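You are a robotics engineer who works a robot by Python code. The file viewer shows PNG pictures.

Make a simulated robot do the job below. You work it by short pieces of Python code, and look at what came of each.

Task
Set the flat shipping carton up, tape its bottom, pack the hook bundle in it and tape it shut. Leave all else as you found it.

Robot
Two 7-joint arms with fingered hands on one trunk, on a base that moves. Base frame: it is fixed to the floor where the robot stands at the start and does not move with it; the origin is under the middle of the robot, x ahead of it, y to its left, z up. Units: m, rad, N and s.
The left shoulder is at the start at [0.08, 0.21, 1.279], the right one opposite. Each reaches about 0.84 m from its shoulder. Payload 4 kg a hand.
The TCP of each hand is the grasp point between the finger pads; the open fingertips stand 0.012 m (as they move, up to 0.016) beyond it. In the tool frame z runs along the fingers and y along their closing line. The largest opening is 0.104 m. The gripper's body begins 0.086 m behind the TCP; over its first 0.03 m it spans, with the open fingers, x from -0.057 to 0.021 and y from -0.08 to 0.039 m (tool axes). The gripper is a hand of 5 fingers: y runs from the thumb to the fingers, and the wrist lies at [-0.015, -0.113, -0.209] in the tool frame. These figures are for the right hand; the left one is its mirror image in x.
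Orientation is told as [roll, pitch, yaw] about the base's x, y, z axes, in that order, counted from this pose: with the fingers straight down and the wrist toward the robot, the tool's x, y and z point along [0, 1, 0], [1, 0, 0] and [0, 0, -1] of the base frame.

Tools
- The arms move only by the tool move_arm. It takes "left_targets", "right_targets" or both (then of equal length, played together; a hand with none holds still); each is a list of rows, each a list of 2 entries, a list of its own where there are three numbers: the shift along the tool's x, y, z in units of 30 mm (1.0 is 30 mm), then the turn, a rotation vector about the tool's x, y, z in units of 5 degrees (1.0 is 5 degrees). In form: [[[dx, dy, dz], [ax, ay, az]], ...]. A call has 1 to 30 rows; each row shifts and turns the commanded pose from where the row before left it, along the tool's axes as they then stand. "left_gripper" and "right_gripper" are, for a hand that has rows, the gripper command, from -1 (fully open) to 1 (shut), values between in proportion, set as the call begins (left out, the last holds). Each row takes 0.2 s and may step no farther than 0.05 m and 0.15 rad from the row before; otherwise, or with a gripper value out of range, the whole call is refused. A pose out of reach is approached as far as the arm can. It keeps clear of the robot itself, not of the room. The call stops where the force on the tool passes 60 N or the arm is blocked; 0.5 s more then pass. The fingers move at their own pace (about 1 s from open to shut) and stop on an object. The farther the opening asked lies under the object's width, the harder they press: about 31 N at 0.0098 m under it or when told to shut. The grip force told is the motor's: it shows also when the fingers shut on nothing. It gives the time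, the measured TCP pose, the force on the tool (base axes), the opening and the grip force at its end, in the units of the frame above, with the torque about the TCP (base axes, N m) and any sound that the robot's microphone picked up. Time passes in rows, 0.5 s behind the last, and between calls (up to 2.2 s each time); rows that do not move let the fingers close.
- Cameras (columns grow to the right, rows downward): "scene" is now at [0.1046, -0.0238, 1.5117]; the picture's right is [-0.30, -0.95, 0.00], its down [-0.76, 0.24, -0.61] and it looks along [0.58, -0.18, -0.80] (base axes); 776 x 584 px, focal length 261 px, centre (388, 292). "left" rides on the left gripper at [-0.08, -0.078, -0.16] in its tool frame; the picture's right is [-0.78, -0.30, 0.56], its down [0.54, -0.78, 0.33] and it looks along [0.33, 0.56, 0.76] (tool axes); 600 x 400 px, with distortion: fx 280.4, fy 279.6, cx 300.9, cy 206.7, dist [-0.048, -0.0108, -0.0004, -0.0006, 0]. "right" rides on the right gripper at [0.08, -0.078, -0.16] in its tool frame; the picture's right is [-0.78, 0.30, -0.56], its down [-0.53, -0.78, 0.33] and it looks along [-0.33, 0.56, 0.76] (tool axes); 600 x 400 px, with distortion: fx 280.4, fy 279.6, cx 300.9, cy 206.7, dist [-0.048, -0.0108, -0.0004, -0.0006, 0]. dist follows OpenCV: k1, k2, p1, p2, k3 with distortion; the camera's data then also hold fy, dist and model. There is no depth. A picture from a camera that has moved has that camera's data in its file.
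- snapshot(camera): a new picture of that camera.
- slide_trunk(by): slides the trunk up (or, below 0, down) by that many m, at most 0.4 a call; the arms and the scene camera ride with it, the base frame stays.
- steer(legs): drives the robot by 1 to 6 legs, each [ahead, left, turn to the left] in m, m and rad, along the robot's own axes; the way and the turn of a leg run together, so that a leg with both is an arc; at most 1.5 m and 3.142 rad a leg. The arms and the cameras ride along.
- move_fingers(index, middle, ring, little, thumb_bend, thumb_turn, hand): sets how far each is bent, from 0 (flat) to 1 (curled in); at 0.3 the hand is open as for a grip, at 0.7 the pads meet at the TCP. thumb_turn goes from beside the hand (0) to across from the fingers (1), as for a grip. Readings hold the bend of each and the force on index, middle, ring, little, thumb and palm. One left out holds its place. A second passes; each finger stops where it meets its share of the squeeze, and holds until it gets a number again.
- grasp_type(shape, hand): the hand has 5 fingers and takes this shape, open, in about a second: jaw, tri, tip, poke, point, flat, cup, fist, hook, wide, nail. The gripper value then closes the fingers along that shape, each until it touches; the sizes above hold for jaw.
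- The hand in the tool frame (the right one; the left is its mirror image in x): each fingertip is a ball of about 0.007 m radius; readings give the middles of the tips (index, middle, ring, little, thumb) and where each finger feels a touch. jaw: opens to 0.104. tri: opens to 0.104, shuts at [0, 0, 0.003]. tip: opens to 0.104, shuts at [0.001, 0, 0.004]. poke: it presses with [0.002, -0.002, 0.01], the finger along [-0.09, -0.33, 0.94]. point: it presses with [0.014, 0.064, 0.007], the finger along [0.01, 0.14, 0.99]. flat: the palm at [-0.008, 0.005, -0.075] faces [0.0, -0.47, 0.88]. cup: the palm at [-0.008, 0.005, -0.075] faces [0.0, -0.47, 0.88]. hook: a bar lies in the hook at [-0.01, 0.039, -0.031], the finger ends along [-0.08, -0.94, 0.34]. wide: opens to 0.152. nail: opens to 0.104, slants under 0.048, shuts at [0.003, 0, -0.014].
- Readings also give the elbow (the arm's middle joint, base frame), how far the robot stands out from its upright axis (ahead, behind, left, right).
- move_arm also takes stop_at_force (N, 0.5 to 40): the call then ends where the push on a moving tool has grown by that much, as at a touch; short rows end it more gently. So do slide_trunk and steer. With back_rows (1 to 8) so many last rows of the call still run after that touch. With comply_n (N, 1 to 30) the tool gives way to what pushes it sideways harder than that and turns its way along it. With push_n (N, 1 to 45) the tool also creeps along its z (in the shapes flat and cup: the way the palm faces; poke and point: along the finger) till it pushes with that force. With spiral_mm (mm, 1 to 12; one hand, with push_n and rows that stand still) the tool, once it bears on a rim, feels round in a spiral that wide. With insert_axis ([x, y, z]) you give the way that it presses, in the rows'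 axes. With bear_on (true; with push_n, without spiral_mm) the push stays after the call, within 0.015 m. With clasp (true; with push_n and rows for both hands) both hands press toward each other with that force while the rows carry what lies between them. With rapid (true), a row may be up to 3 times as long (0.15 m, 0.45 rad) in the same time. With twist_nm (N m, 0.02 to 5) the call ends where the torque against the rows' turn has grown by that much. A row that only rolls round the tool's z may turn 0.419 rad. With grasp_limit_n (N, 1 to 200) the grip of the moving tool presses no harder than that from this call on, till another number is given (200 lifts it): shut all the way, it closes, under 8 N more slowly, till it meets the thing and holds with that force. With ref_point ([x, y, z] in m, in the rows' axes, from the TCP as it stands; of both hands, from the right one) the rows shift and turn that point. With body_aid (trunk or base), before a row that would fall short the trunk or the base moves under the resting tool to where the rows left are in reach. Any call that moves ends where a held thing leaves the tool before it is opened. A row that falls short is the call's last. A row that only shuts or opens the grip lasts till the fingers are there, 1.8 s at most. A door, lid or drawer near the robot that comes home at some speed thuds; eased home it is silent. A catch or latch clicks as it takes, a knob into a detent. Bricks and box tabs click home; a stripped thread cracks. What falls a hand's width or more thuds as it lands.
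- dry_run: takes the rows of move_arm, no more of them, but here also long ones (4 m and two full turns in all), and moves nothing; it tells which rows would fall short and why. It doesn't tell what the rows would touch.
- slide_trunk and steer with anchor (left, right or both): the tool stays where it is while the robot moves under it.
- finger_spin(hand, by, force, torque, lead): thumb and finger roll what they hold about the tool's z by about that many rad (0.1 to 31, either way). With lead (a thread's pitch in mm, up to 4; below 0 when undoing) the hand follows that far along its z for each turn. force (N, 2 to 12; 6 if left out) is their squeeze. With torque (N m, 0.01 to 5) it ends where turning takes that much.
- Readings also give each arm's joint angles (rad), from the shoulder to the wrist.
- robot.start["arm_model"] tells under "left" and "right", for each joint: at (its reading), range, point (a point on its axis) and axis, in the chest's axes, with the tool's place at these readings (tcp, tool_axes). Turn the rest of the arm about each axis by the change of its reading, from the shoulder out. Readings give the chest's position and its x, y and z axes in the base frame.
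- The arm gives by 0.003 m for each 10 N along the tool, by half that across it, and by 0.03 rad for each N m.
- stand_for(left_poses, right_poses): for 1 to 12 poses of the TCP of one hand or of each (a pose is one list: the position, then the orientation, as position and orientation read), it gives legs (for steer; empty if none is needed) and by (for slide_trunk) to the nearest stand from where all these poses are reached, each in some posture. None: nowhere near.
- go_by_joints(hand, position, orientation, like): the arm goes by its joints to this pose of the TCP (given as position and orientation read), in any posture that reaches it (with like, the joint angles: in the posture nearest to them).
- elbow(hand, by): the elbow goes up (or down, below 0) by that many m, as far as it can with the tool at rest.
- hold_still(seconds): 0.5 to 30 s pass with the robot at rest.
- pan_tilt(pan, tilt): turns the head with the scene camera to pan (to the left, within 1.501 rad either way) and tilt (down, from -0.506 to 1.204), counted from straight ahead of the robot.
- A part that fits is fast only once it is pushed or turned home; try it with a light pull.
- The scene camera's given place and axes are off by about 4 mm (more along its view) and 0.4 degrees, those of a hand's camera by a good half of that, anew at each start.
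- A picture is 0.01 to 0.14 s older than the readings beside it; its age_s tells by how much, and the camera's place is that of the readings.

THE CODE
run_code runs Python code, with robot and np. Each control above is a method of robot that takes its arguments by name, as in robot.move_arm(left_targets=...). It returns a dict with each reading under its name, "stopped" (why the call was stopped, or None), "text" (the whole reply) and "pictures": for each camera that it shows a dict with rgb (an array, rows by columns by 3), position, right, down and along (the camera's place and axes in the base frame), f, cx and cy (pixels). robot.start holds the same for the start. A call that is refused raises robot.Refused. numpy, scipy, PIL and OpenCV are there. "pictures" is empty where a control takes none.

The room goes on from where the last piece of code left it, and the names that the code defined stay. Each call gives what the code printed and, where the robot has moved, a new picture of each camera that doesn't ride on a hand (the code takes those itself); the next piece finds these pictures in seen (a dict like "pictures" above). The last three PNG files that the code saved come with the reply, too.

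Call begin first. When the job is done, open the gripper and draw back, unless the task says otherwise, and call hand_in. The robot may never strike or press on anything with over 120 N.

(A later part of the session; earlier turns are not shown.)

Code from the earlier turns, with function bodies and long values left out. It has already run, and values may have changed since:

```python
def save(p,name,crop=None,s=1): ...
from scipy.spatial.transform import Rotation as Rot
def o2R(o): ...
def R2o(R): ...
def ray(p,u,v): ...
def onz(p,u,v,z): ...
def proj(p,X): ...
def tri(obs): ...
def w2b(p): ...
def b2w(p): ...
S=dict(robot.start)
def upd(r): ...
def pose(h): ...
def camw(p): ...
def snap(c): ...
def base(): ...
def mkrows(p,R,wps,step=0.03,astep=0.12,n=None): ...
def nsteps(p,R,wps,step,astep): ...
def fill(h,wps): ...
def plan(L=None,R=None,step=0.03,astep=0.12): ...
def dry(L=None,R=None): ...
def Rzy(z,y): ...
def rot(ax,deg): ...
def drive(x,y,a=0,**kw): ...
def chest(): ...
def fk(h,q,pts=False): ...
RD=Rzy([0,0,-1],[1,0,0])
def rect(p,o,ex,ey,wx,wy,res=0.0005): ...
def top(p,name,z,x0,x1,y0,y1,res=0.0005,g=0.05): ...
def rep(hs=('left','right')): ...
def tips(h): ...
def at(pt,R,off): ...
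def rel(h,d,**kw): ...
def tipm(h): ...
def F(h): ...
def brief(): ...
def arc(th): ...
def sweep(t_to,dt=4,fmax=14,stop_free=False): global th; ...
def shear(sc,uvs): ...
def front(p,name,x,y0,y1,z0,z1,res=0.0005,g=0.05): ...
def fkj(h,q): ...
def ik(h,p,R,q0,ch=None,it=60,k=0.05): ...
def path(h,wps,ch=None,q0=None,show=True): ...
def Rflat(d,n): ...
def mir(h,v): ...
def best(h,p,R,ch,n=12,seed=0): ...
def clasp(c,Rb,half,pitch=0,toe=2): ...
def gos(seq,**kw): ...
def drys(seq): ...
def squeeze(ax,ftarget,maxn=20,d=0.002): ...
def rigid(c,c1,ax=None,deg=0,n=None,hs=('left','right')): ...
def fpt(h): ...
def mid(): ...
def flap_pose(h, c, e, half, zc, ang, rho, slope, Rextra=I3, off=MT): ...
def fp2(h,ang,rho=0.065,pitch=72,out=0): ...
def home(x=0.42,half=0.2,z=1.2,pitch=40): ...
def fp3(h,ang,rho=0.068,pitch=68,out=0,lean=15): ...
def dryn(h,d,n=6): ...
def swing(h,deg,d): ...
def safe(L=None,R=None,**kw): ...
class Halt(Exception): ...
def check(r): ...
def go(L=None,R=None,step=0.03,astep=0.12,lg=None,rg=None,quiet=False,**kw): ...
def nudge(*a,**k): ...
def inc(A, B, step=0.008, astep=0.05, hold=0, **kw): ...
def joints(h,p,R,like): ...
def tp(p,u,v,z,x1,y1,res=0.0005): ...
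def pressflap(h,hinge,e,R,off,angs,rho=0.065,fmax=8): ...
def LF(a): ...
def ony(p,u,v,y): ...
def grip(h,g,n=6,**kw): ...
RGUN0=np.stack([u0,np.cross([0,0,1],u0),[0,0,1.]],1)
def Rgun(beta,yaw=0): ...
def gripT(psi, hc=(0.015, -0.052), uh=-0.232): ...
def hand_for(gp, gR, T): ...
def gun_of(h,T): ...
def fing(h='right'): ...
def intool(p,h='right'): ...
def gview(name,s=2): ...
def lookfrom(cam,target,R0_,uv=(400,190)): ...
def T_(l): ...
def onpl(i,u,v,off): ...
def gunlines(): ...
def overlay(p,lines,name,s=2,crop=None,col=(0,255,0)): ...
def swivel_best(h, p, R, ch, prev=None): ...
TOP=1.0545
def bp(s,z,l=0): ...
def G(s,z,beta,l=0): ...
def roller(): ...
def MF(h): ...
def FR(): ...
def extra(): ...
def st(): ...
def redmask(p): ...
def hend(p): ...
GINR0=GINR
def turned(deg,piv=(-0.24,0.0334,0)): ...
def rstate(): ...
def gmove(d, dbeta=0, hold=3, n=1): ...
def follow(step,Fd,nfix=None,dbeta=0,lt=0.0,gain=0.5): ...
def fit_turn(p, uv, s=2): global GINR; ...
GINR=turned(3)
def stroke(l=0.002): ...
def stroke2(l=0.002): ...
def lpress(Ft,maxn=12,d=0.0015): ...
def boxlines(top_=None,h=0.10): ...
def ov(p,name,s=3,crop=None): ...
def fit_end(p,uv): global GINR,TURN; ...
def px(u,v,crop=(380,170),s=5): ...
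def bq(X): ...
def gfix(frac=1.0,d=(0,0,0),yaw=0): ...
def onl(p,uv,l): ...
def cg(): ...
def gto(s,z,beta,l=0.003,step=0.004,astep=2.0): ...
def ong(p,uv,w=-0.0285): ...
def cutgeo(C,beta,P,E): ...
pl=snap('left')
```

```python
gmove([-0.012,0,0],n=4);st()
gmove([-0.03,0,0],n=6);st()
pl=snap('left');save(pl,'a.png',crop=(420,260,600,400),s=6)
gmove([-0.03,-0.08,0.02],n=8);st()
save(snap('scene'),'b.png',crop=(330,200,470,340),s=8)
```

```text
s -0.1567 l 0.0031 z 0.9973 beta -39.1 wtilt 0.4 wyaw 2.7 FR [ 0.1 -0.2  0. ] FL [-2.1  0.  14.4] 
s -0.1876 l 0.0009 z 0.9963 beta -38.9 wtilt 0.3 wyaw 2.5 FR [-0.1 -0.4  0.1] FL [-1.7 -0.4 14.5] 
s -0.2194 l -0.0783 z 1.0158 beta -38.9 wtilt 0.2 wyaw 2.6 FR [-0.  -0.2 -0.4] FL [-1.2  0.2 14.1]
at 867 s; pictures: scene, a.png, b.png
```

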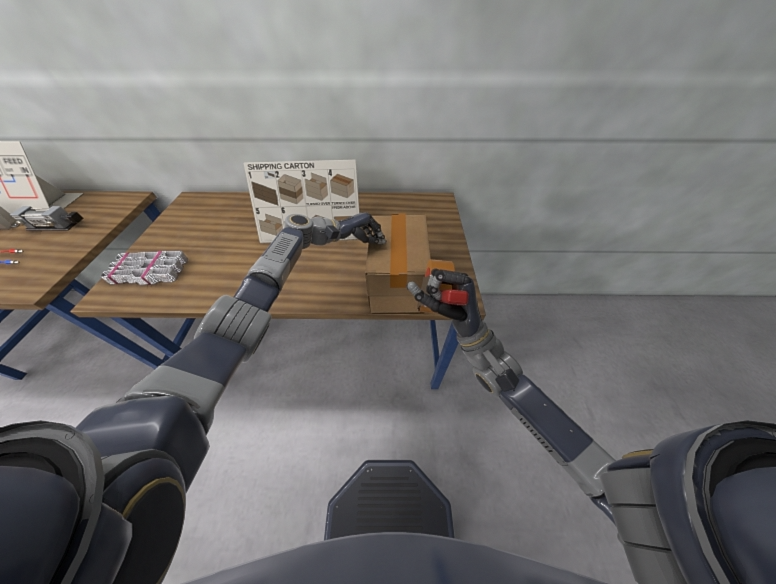

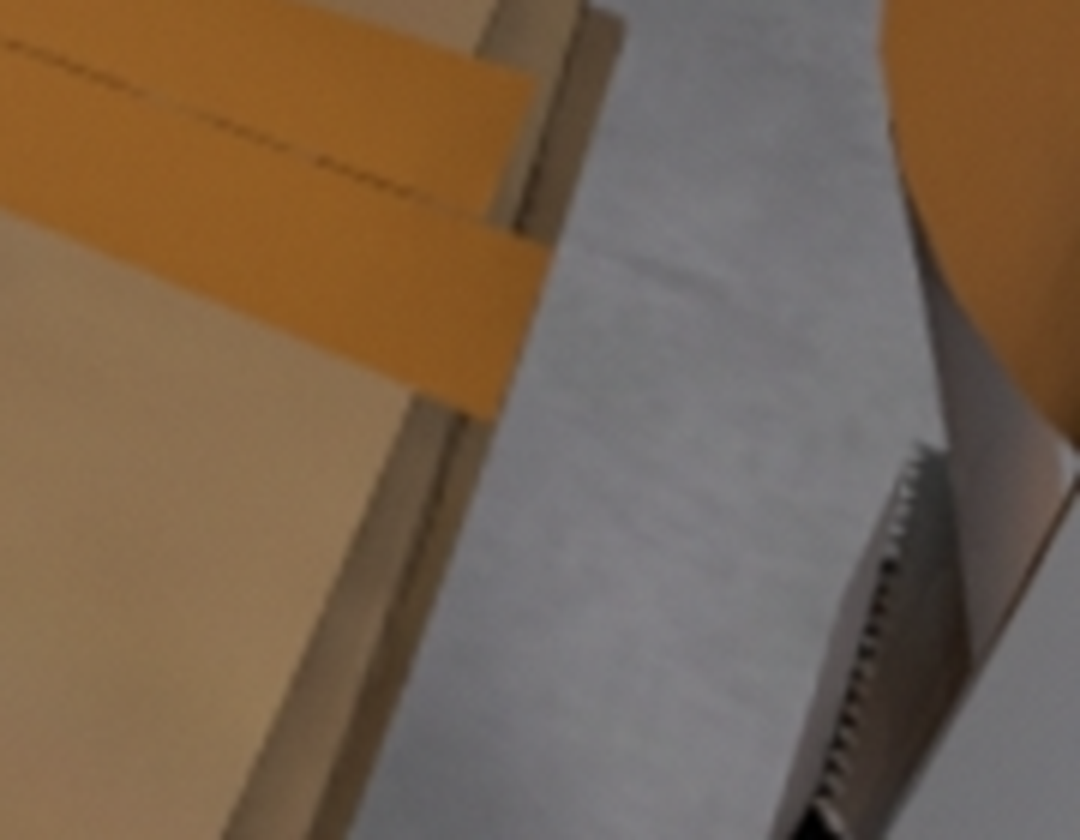

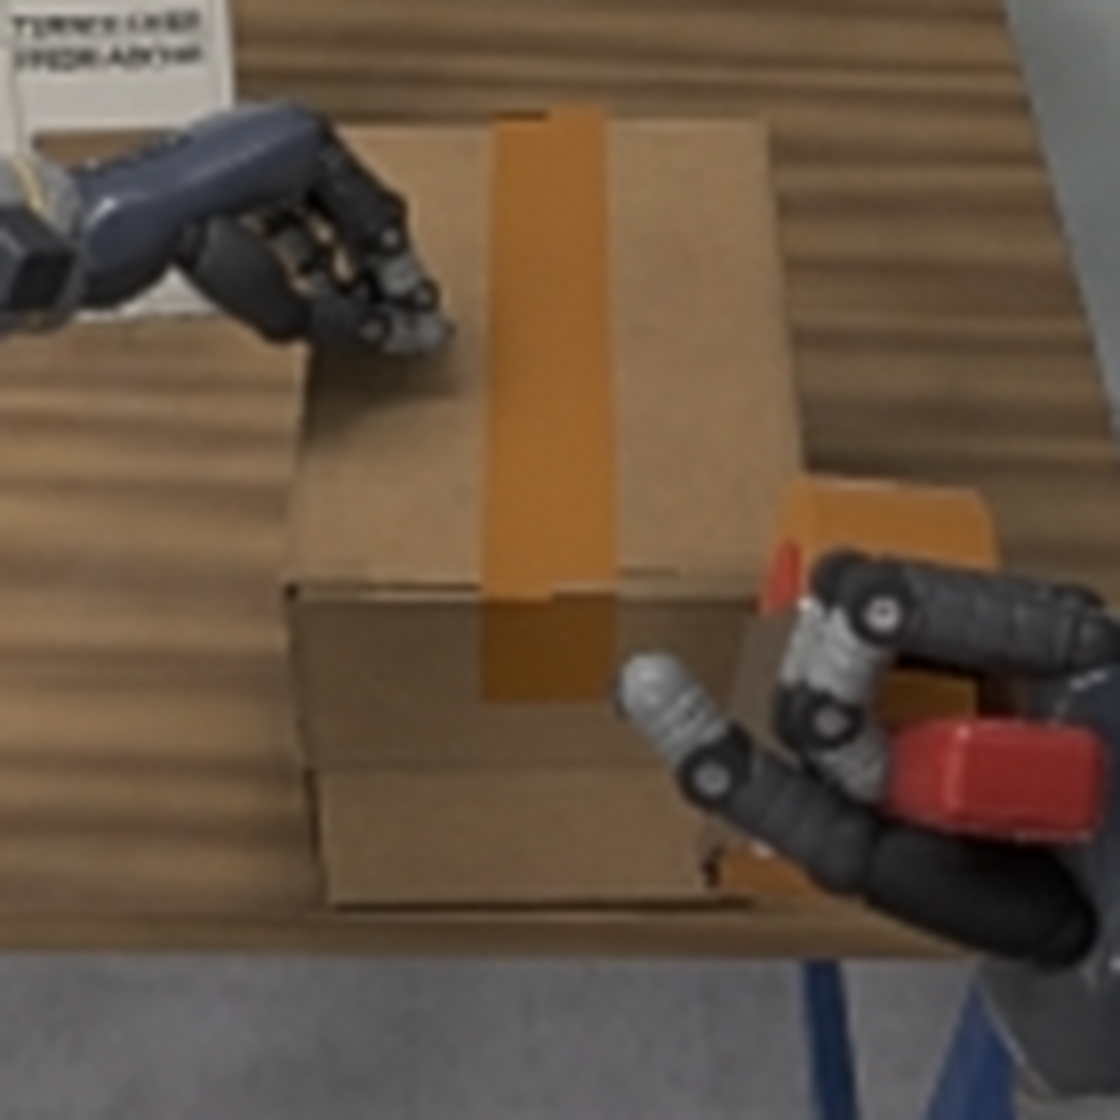

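```python
p,R=pose('left');go(L=[(p+[0,0.005,0.02],R)],step=0.005,quiet=True)
safe(L=[(p+[-0.05,0.1,0.1],R),(np.array([0.38,-0.42,1.2]),rot('z',-20)@RD)],lg=-1.0)
save(snap('scene'),'b.png',crop=(330,200,470,340),s=8)
PARK=(np.array([0.652,-0.224,0.8885]),rot('z',-4))
print(RGUN0.round(2),GINR,GINR0)
q0=np.array(S['right_joint angles']);print(q0)
def interp(A,B,n):
    rv=Rot.from_matrix(B[1]@A[1].T).as_rotvec()
    return [(A[0]+(B[0]-A[0])*i/n,Rot.from_rotvec(rv*i/n).as_matrix()@A[1]) for i in range(1,n+1)]
b=base();dB=np.array([0.04-b[0],-0.27-b[1],0])
A=(pose('right')[0]+dB,pose('right')[1]);Bp=hand_for(PARK[0]+[0,-0.08,0.14],PARK[1],GINR);Cp=hand_for(*PARK,GINR)
print(A,Bp)
o=path('right',interp(A,Bp,6)+interp(Bp,Cp,3),ch=[0.044,-0.27,1.35,0])
```

```text
left p [ 0.3799 -0.4188  1.1999] y [ 0.94 -0.34  0.  ] z [-0. -0. -1.] F [ 0.1 -0.4 -0.3] T [0.   0.02 0.03] w 0.1007 g 0.1 ff [0.0, 0.0, 0.1, 0.0, 0.0, 0.0] q [ 1.14  1.18 -1.01  1.86  1.2  -1.54  0.13] elb [ 0.08 -0.23  1.23]
  | right_touch: [[0.0051, -0.0099, -0.0514], [-0.008, -0.0157, -0.051], [-0.0239, -0.0195, -0.0519], [-0.0325, -0.0192, -0.0512], [-0.0052, -0.0217, -0.054]]
[[ 0.99 -0.14  0.  ]
 [ 0.14  0.99  0.  ]
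 [ 0.    0.    1.  ]] (array([-0.2316, -0.0814, -0.0886]), array([[-0.9836, -0.1794, -0.0175],
       [-0.1745,  0.9229,  0.3432],
       [-0.0454,  0.3406, -0.9391]])) (array([-0.2377, -0.0608, -0.081 ]), array([[-0.9961, -0.086 , -0.0175],
       [-0.0868,  0.9353,  0.3432],
       [-0.0131,  0.3434, -0.9391]]))
[ 1.653  0.546 -2.18   1.838  0.197  0.766  1.304]
(array([ 0.4466, -0.3073,  1.2457]), array([[-0.7578,  0.6154,  0.217 ],
       [ 0.0053, -0.3267,  0.9451],
       [ 0.6525,  0.7174,  0.2443]])) (array([ 0.4111, -0.2232,  0.9692]), array([[-0.9937, -0.1096, -0.0215],
       [-0.1104,  0.9329,  0.3429],
       [-0.0175,  0.3432, -0.9391]]))
r q [ 1.36  0.77 -2.08  1.73  0.24  0.84  1.21] err 0.000 margin 0.49 j3 elb [ 0.15 -0.69  1.14] wr [ 0.37 -0.49  1.09]
r q [ 1.27  0.8  -1.99  1.65 -0.05  0.85  1.33] err 0.000 margin 0.58 j3 elb [ 0.17 -0.7   1.15] wr [ 0.4  -0.51  1.09]
r q [ 1.18  0.81 -1.89  1.6  -0.4   0.85  1.48] err 0.000 margin 0.67 j3 elb [ 0.19 -0.69  1.15] wr [ 0.42 -0.5   1.1 ]
r q [ 1.07  0.81 -1.81  1.58 -0.73  0.84  1.61] err 0.000 margin 0.75 j3 elb [ 0.21 -0.68  1.15] wr [ 0.43 -0.48  1.11]
r q [ 0.93  0.82 -1.76  1.57 -1.07  0.83  1.77] err 0.000 margin 0.80 j3 elb [ 0.24 -0.67  1.15] wr [ 0.44 -0.45  1.12]
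r q [ 0.75  0.83 -1.72  1.56 -1.43  0.83  1.95] err 0.000 margin 0.84 j3 elb [ 0.27 -0.65  1.15] wr [ 0.44 -0.4   1.13]
r q [ 0.65  0.64 -1.6   1.4  -1.55  0.87  1.86] err 0.000 margin 0.97 j3 elb [ 0.25 -0.6   1.11] wr [ 0.44 -0.37  1.08]
r q [ 0.48  0.54 -1.47  1.21 -1.56  0.84  1.73] err 0.000 margin 1.09 j3 elb [ 0.25 -0.57  1.09] wr [ 0.44 -0.35  1.03]
r q [ 0.24  0.52 -1.33  0.98 -1.45  0.77  1.56] err 0.000 margin 0.94 j4 elb [ 0.26 -0.53  1.09] wr [ 0.44 -0.32  0.99]
at 871 s; pictures: scene, b.png
```

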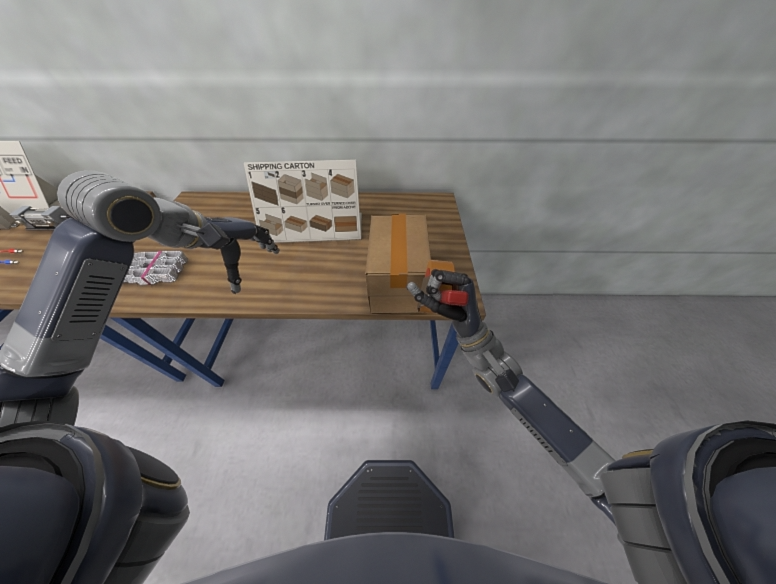

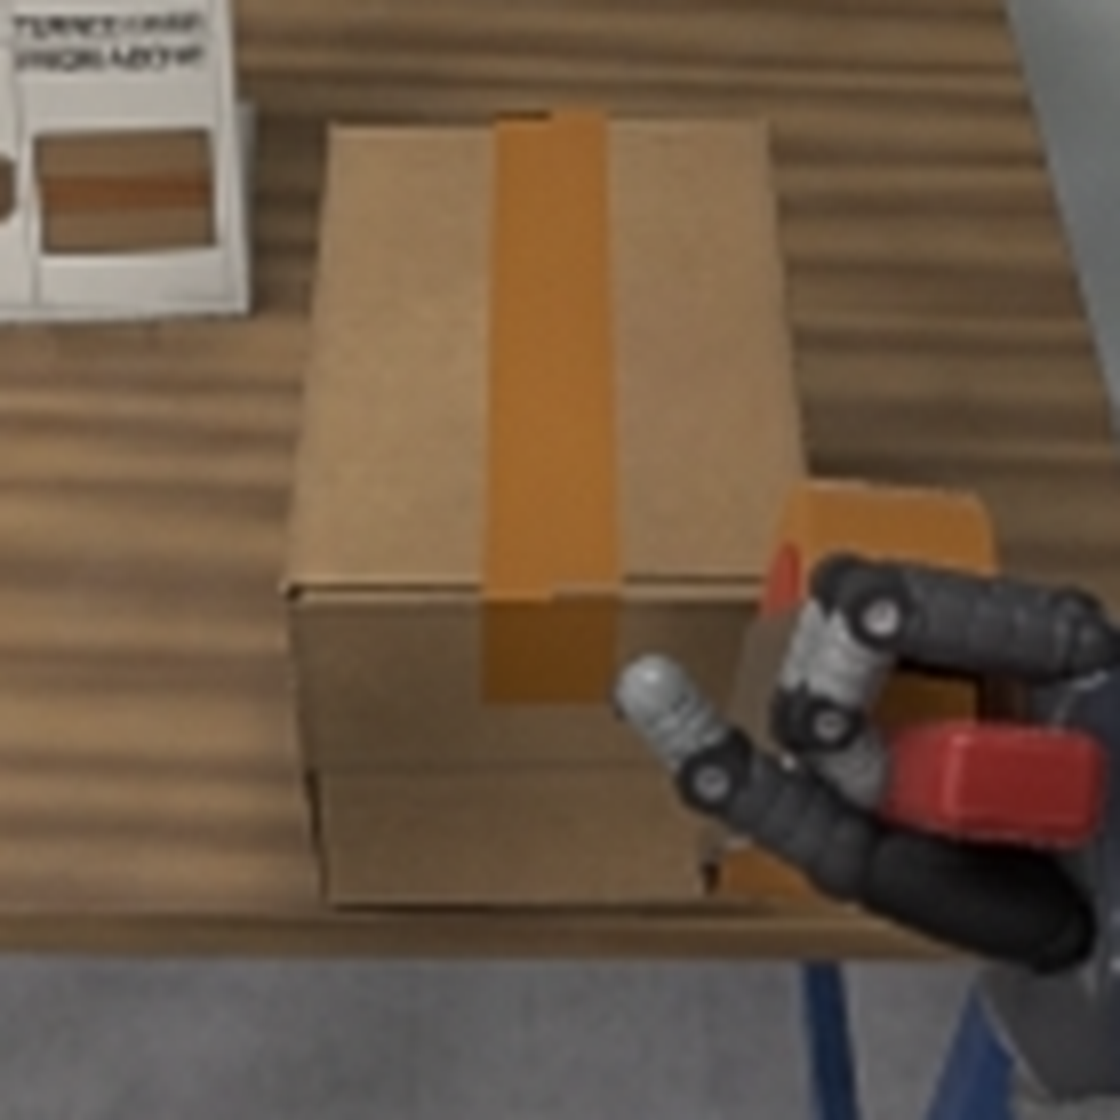

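```python
b=base();drive(b[0],-0.27,0);drive(0.04,-0.27,0)
A=pose('right');print(A[0],chest()[0])
safe(R=interp(A,Bp,6),step=0.02,astep=0.08)
save(snap('left'),'a.png',s=2)
```

```text
base [-0.0984 -0.2728  0.009 ] None
base [ 0.0182 -0.2677  0.012 ] stopped in leg 1: the robot was blocked (no touch is felt but through what it carries); the commanded pose is now the measured one
[ 0.4225 -0.3069  1.2461] [ 0.0187 -0.2691  1.3544]
right p [ 0.4096 -0.2237  0.9678] y [-0.11  0.93  0.34] z [-0.02  0.34 -0.94] F [ 0.8 -0.6 -4.6] T [ 0.06  0.56 -0.03] w 0.0352 g 51.5 ff [10.0, 9.9, 9.7, 12.8, 19.9, 41.1] q [ 0.54  1.3  -2.13  1.48 -0.44  0.47  1.42] elb [ 0.34 -0.64  1.28]
  | right_touch: [[0.0038, -0.0101, -0.0511], [-0.008, -0.0156, -0.0511], [-0.0241, -0.0195, -0.0518], [-0.0331, -0.0186, -0.0514], [-0.0042, -0.021, -0.0549]]
  | stops so far: 1
at 883 s; pictures: scene, a.png
```

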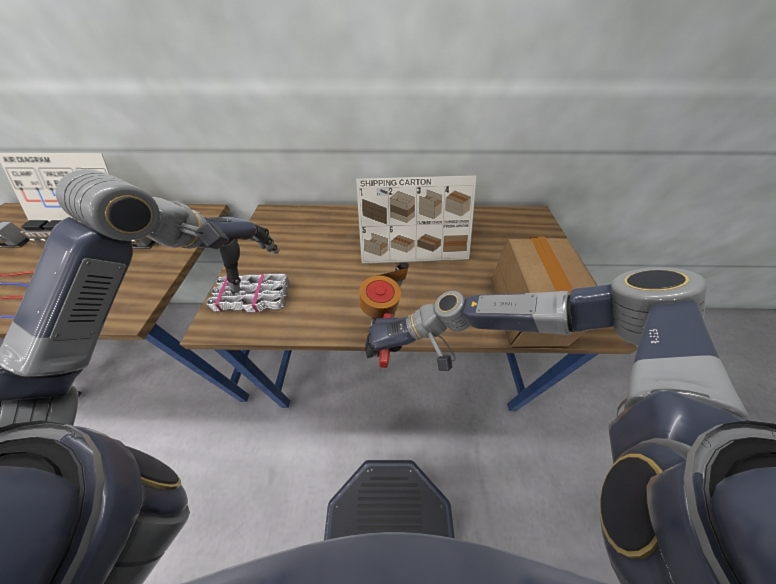

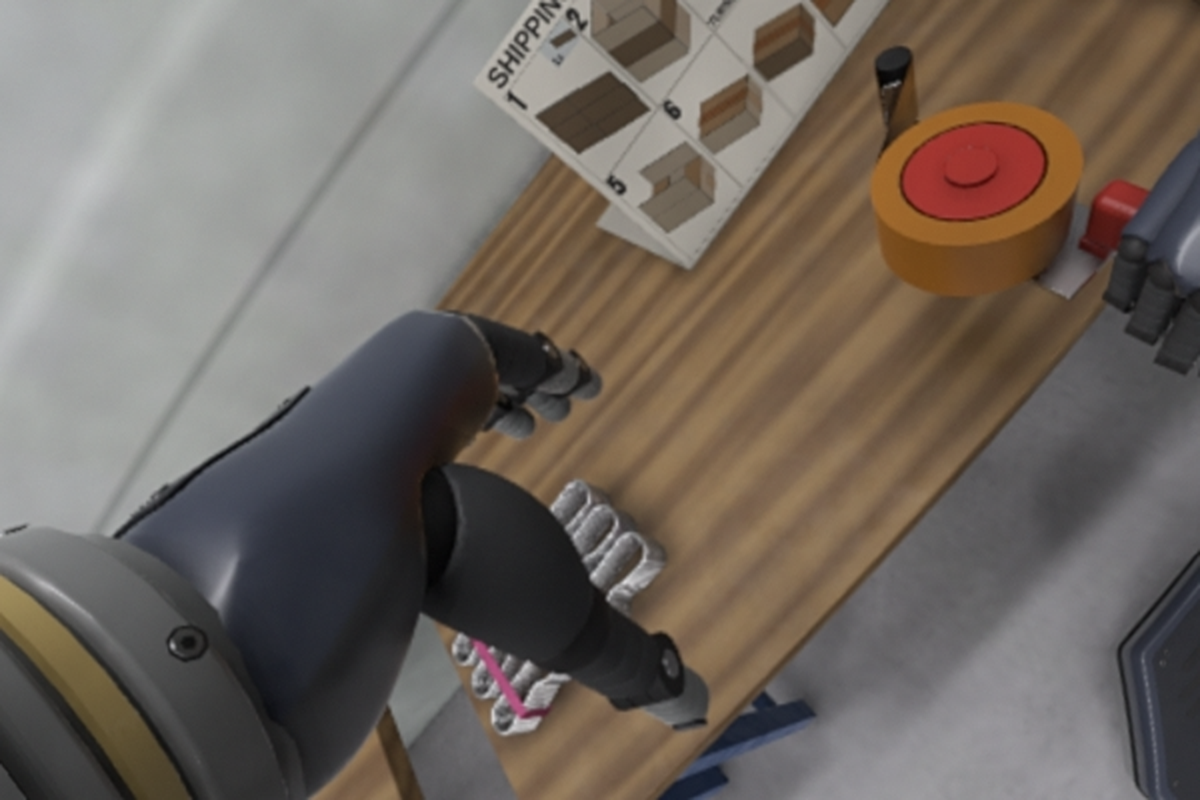

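```python
ps=snap('scene');ov(ps,'a.png',s=4,crop=(340,160,640,420))
pl=snap('left');ov(pl,'b.png',s=3,crop=(380,0,600,220))
print(S['text'][-900:])
r=upd(robot.pan_tilt(pan=0,tilt=1.2));save(snap('scene'),'c.png',s=1.5)
```

```text
ght_bend: [0.94, 0.94, 0.93, 0.91, 0.45, 1.0]
right_finger forces: [10.0, 9.9, 9.7, 12.8, 19.9, 41.1]
right_fingertips: [[0.0045, -0.011, -0.0475], [-0.0097, -0.0134, -0.0466], [-0.023, -0.0205, -0.049], [-0.0341, -0.0194, -0.0489], [-0.0081, -0.0115, 0.0009]]
right_touch: [[0.0038, -0.0101, -0.0511], [-0.008, -0.0156, -0.0511], [-0.0241, -0.0195, -0.0518], [-0.0331, -0.0186, -0.0514], [-0.0042, -0.021, -0.0549]]
right_joint angles: [0.539, 1.299, -2.133, 1.482, -0.445, 0.466, 1.422]
right_elbow: [0.1691, -0.7046, 1.2845]
right joints allow a turn about the tool's z of: [3.491, -4.538]
trunk travel left (down, up): [-0.73, 0.11]
robot x, y, heading: [-0.0507, -0.2635, -0.246]
stands out: [0.562, 0.27, 0.542, 0.448]
chest position: [-0.0486, -0.2637, 1.3552]
chest axes: [[0.9701, -0.2426, -0.0031], [0.2426, 0.9701, -0.0008], [0.0032, 0.0, 1.0]]
head pan, tilt: [0.0, 0.899]
stops so far: 1
at 884 s; pictures: scene, a.png, b.png, c.png
```

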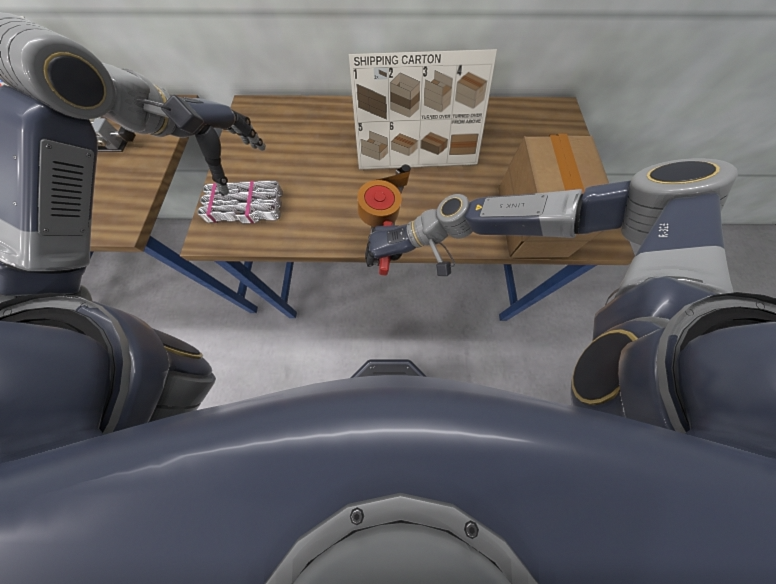

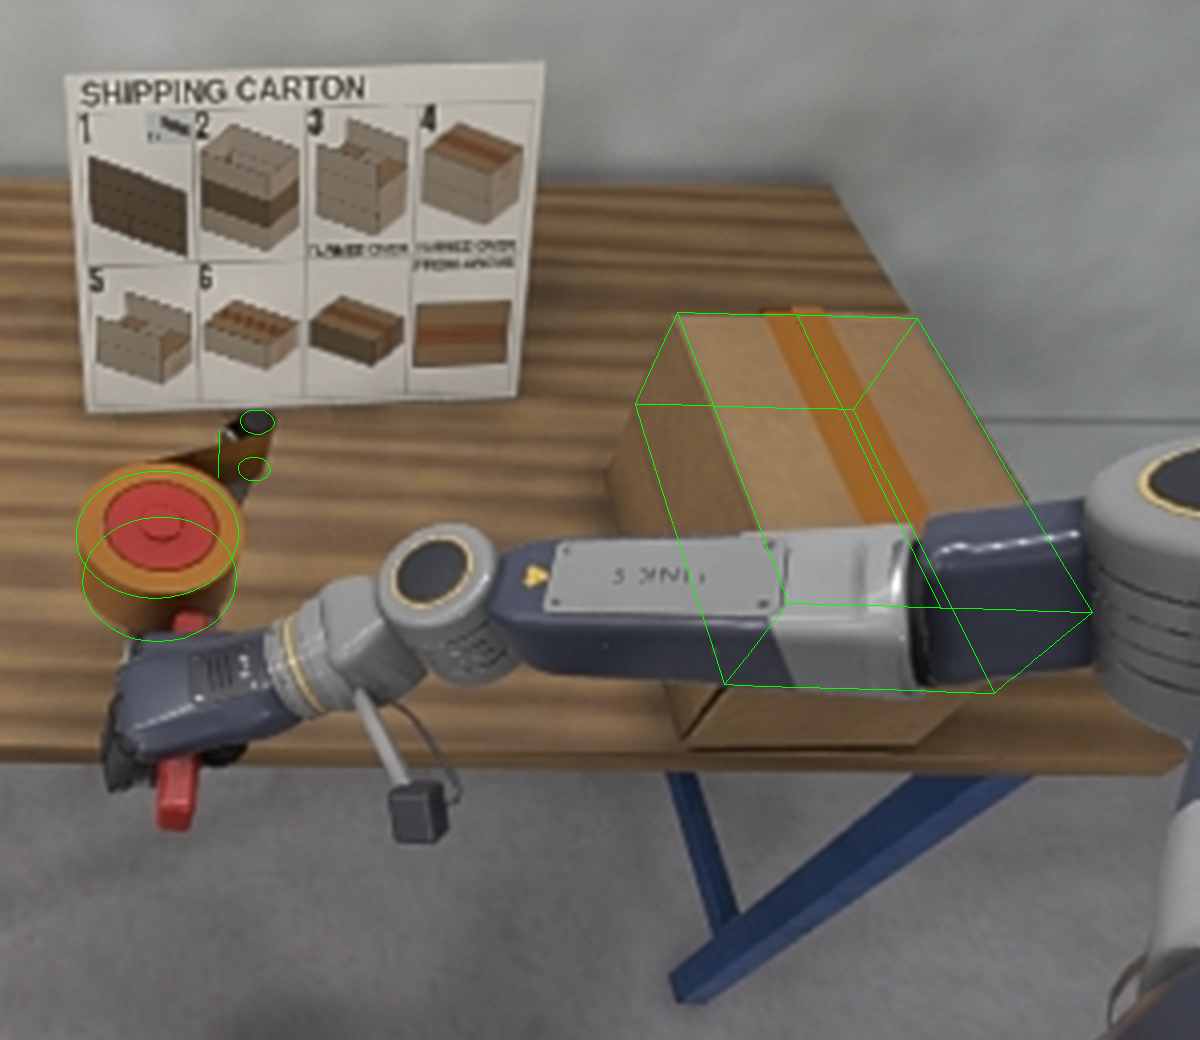

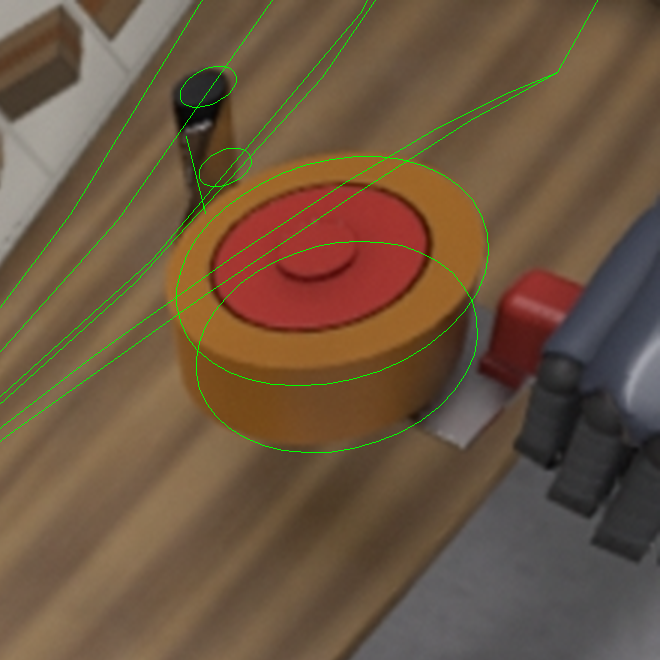

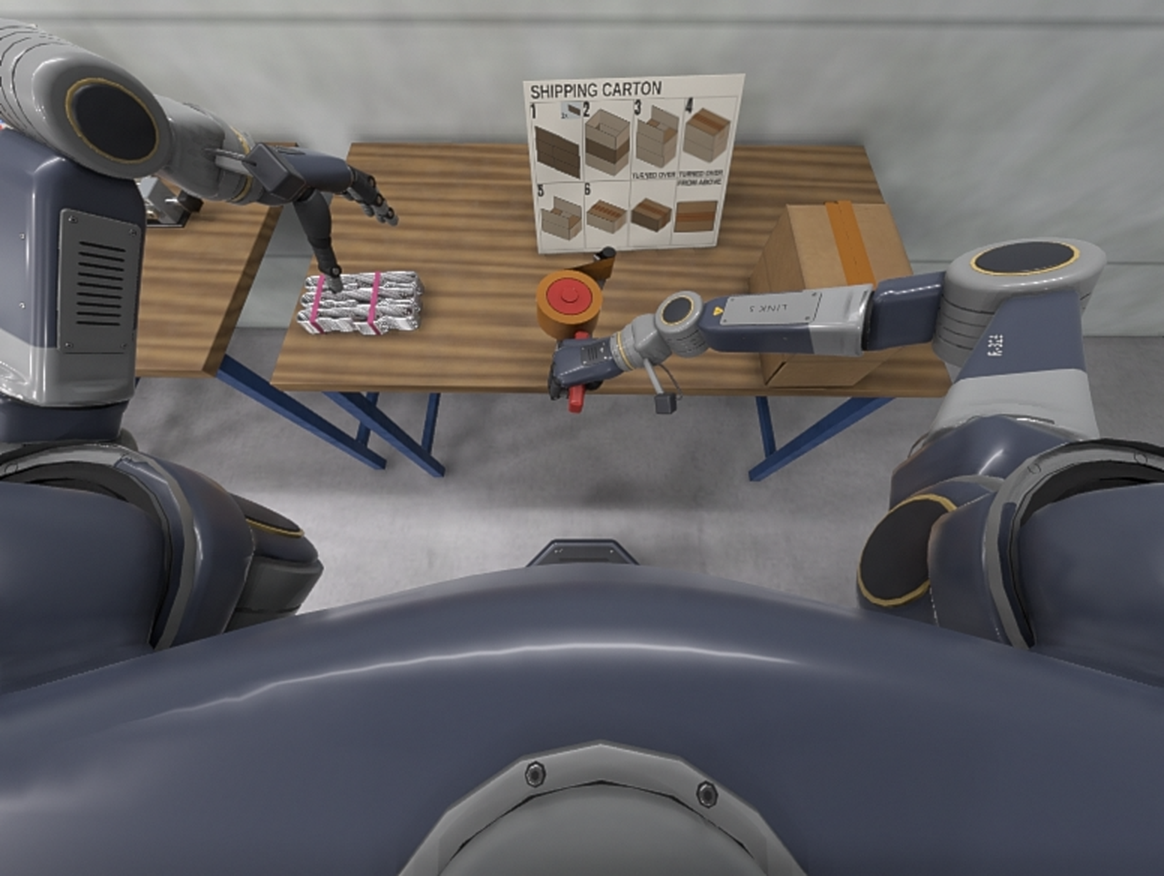

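```python
upd(robot.pan_tilt(pan=0,tilt=0.9))
def gpose():
    p,R=gun_of('right',GINR);print('gun',p.round(4),'yaw %.1f'%np.degrees(np.arctan2(R[1,0],R[0,0])),'w',R[:,2].round(3),'F',MF('right').round(1),'T',b2w(S['right_wrist_torque']).round(2))
safe(R=[hand_for(PARK[0]+[0,0,0.025],PARK[1],GINR)],step=0.015,quiet=True)
go(R=[hand_for(PARK[0]+[0,0,0.012],PARK[1],GINR)],step=0.004,quiet=True);gpose()
for i in range(14):
    nudge(dr=[0,0,-0.0015],hold=3);gpose()
    if MF('right')[2]>-0.8: break
save(snap('left'),'b.png',crop=(380,0,600,220),s=4)
```

```text
gun [ 0.652  -0.2251  0.9004] yaw -4.0 w [0.002 0.    1.   ] F [ 0.2 -0.  -4. ] T [0.02 0.51 0.03]
gun [ 0.6526 -0.2243  0.8992] yaw -3.8 w [0.002 0.002 1.   ] F [-0.1  0.  -4.5] T [0.08 0.53 0.01]
gun [ 0.6522 -0.2229  0.8972] yaw -3.8 w [0.002 0.002 1.   ] F [-0.1  0.3 -4.2] T [0.07 0.52 0.04]
gun [ 0.6532 -0.2237  0.8961] yaw -3.8 w [0.002 0.002 1.   ] F [-0.1 -0.2 -4.1] T [ 0.01  0.53 -0.01]
gun [ 0.652  -0.2234  0.8947] yaw -3.8 w [0.001 0.001 1.   ] F [ 0.  -0.  -4.2] T [0.08 0.57 0.03]
gun [ 0.6531 -0.2237  0.8937] yaw -3.8 w [0.001 0.001 1.   ] F [ 0.1  0.3 -4.3] T [ 0.08  0.58 -0.03]
gun [ 0.6528 -0.2232  0.8919] yaw -3.9 w [0.001 0.001 1.   ] F [ 0.3  0.2 -3.4] T [ 0.03  0.45 -0.02]
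gun [ 0.6521 -0.2238  0.8914] yaw -3.9 w [-0.005  0.005  1.   ] F [ 0.3  0.1 -3.4] T [ 0.02  0.34 -0.01]
gun [ 0.6516 -0.2237  0.8908] yaw -3.9 w [-0.008  0.004  1.   ] F [-0.   0.  -2.9] T [-0.03  0.19  0.  ]
gun [ 0.6527 -0.2233  0.89  ] yaw -4.0 w [-0.012  0.007  1.   ] F [-0.6 -0.2 -2.1] T [-0.08  0.09  0.02]
gun [ 0.6529 -0.2228  0.89  ] yaw -3.9 w [-0.012  0.011  1.   ] F [-0.  -0.2  0.7] T [-0.2   0.05 -0.02]
at 898 s; pictures: scene, b.png
```

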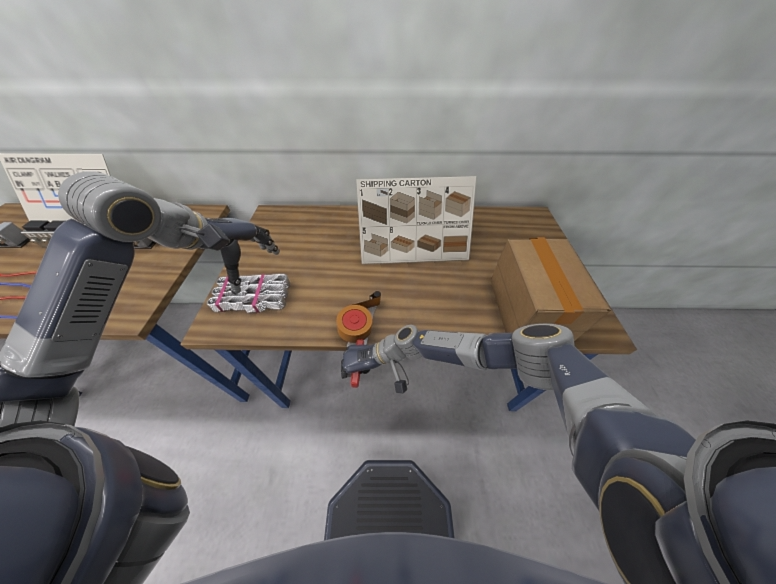

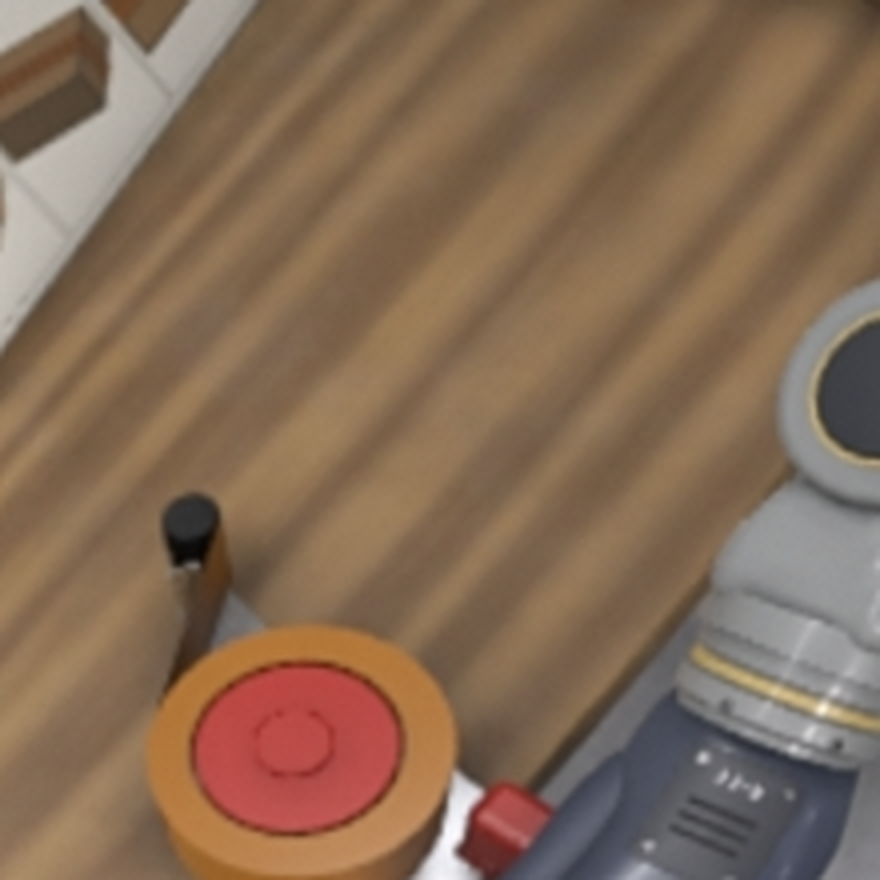

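```python
HPARK=pose('right')
def mf(h='right',**k):
    r=upd(robot.move_fingers(hand=h,**k));print(S[h+'_bend'],S[h+'_finger forces'],F(h).round(1),r['stopped'],extra() or '')
mf(thumb_bend=0.3)
for b_ in(0.88,0.8,0.7,0.5,0.3): mf(index=b_,middle=b_,ring=b_,little=b_)
save(snap('scene'),'a.png',crop=(300,270,440,410),s=7)
```

```text
[0.94, 0.94, 0.93, 0.91, 0.35, 1.0] [10.4, 6.9, 9.6, 12.2, 11.2, 42.3] [0.2 0.5 1. ] None ['stops so far: 1']
[0.88, 0.88, 0.88, 0.89, 0.35, 1.0] [0.0, 0.0, 0.1, 0.0, 14.0, 17.6] [-0.   0.1  2.2] None ['stops so far: 1']
[0.81, 0.8, 0.8, 0.8, 0.7, 1.0] [0.1, 0.1, 0.0, 0.0, 6.6, 7.7] [2.2 1.  3.1] None ['stops so far: 1']
[0.72, 0.7, 0.7, 0.7, 0.7, 1.0] [0.0, 0.1, 0.1, 0.0, 21.2, 26.4] [ 1.2 -1.7  3.7] None ['stops so far: 1']
[0.5, 0.5, 0.5, 0.5, 0.67, 1.0] [0.0, 0.1, 0.0, 0.0, 8.6, 10.1] [ 0.2 -0.3  4.6] None ['stops so far: 1']
[0.33, 0.3, 0.3, 0.34, 0.68, 1.0] [0.1, 0.0, 0.0, 0.0, 13.4, 16.0] [ 0.4 -0.4  2.9] None ['stops so far: 1']
at 906 s; pictures: scene, a.png
```

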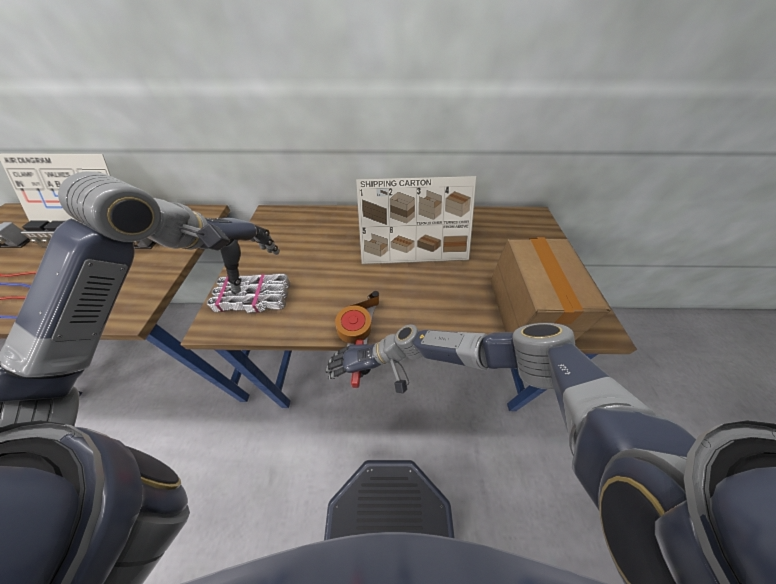

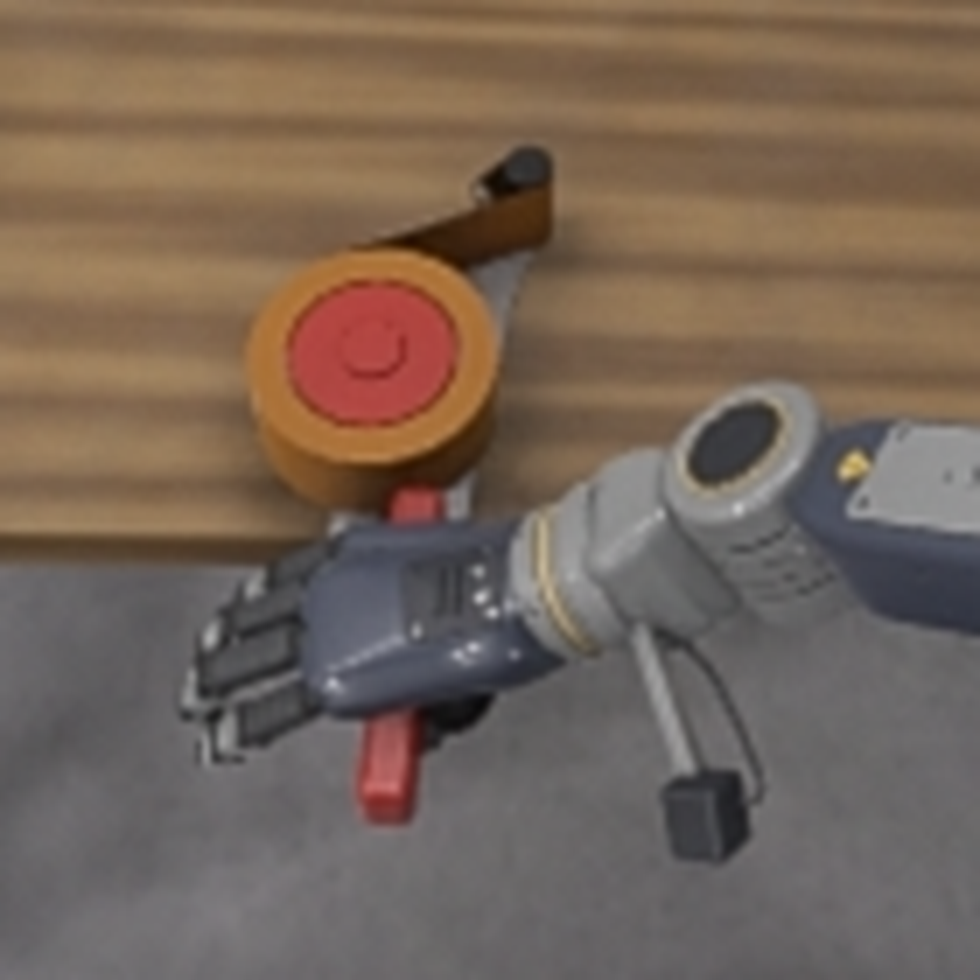

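```python
mf(thumb_bend=0.45)
mf(thumb_bend=0.25)
fing()
save(snap('scene'),'a.png',crop=(300,270,440,410),s=7)
```

```text
[0.31, 0.3, 0.3, 0.31, 0.37, 1.0] [0.0, 0.1, 0.1, 0.1, 0.0, 4.6] [-0.9  1.2  4.2] None ['stops so far: 1']
[0.31, 0.3, 0.3, 0.31, 0.25, 1.0] [0.1, 0.1, 0.0, 0.0, 0.0, 4.7] [-0.6  0.7  4.4] None ['stops so far: 1']
[0.31, 0.3, 0.3, 0.31, 0.25, 1.0] [0.1, 0.1, 0.0, 0.0, 0.0, 4.7] F [-0.6  0.7  4.4] T [-0.15 -0.19 -0.03] 
   tips [[0.0053, 0.0562, 0.0026], [-0.0108, 0.0588, 0.0043], [-0.0268, 0.0587, -0.0003], [-0.0427, 0.0564, -0.0187], [-0.0245, -0.0595, -0.0037]] 
   touch [None, None, None, None, [0.0031, -0.0211, -0.055]]
at 908 s; pictures: scene, a.png
```

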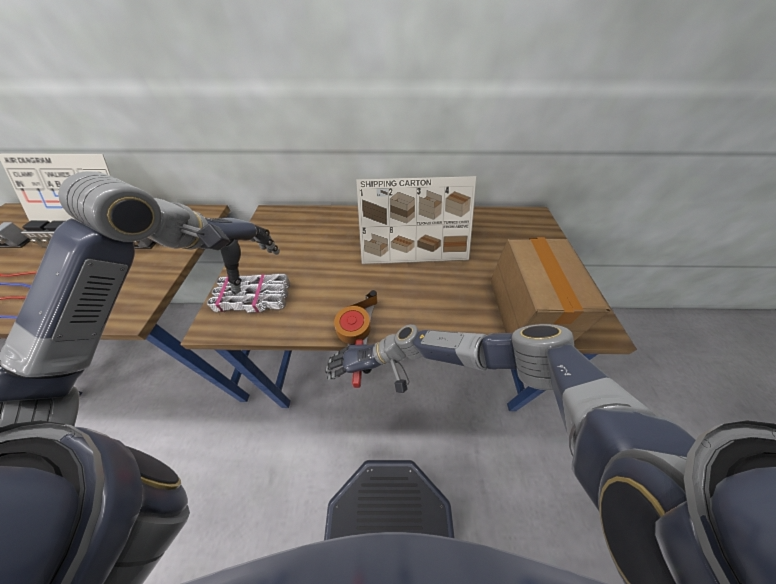

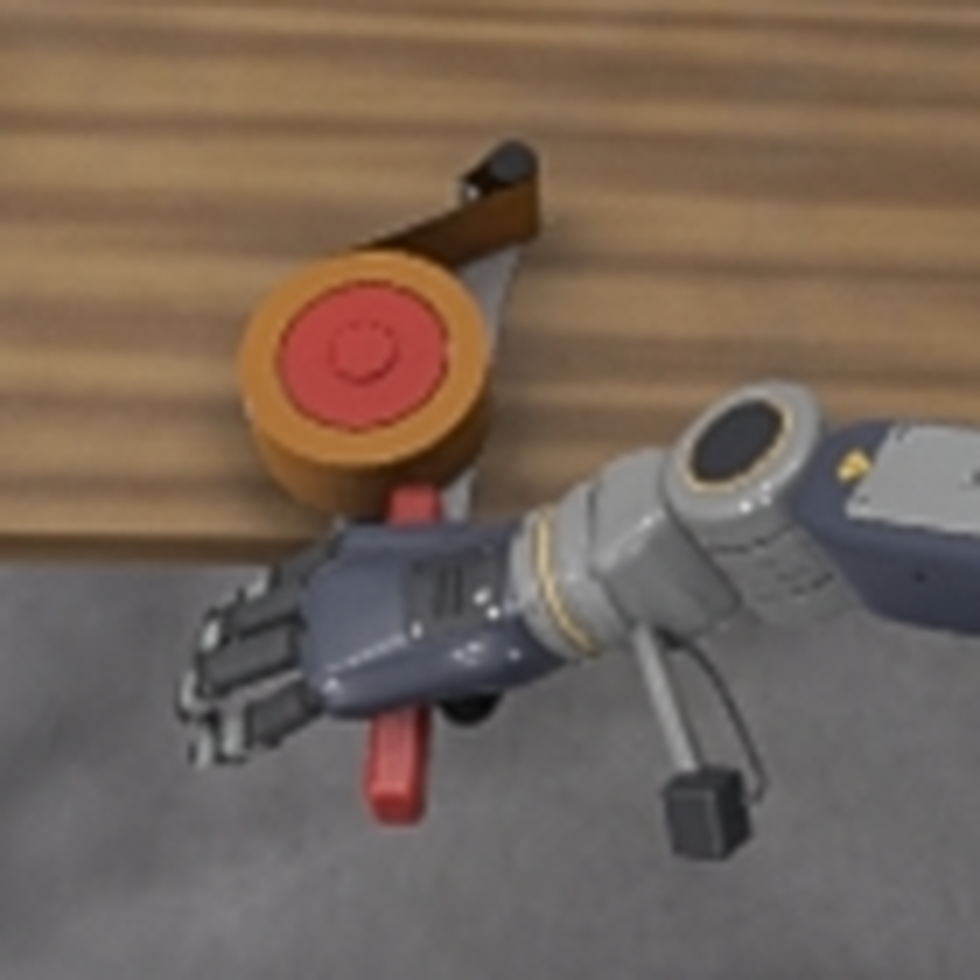

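```python
for i in range(5):
    nudge(dr=[0,-0.0005,0.002],hold=2);print(S['right_finger forces'],MF('right').round(1))
p,R=pose('right')
go(R=[(p+[0,-0.005,0.03],R)],step=0.005,quiet=True);print(S['right_finger forces'],F('right').round(1))
go(R=[(p+[0,-0.02,0.13],R),(p+[-0.0,-0.15,0.25],R)],step=0.015)
ps=snap('scene');top(ps,'a.png',0.8885+0.025,0.33,0.72,-0.34,-0.02,res=0.0004)
```

```text
[0.1, 0.1, 0.0, 0.0, 0.1, 3.7] [-0.1  0.9  3.8]
[0.0, 0.1, 0.1, 0.0, 0.0, 0.6] [0.2 0.9 0.6]
[0.1, 0.1, 0.0, 0.0, 0.0, 0.0] [-0.   0.2  0. ]
[0.0, 0.0, 0.0, 0.0, 0.1, 0.1] [ 0.5 -0.  -0.3]
[0.0, 0.0, 0.0, 0.0, 0.0, 0.0] [ 0.3 -0.1 -0.2]
[0.0, 0.1, 0.0, 0.1, 0.0, 0.1] [ 0.2 -1.1  0. ]
right p [ 0.4125 -0.2975  1.0858] y [-0.12  0.93  0.34] z [-0.02  0.34 -0.94] F [-0.1 -0.1 -0.5] T [-0.   -0.02  0.  ] w 0.1047 g 0.0 ff [0.0, 0.0, 0.0, 0.0, 0.0, 0.1] q [ 0.8   1.61 -2.03  1.73 -0.4   0.64  1.53] elb [ 0.3  -0.7   1.38]
  | stops so far: 1
at 918 s; pictures: scene, a.png
```

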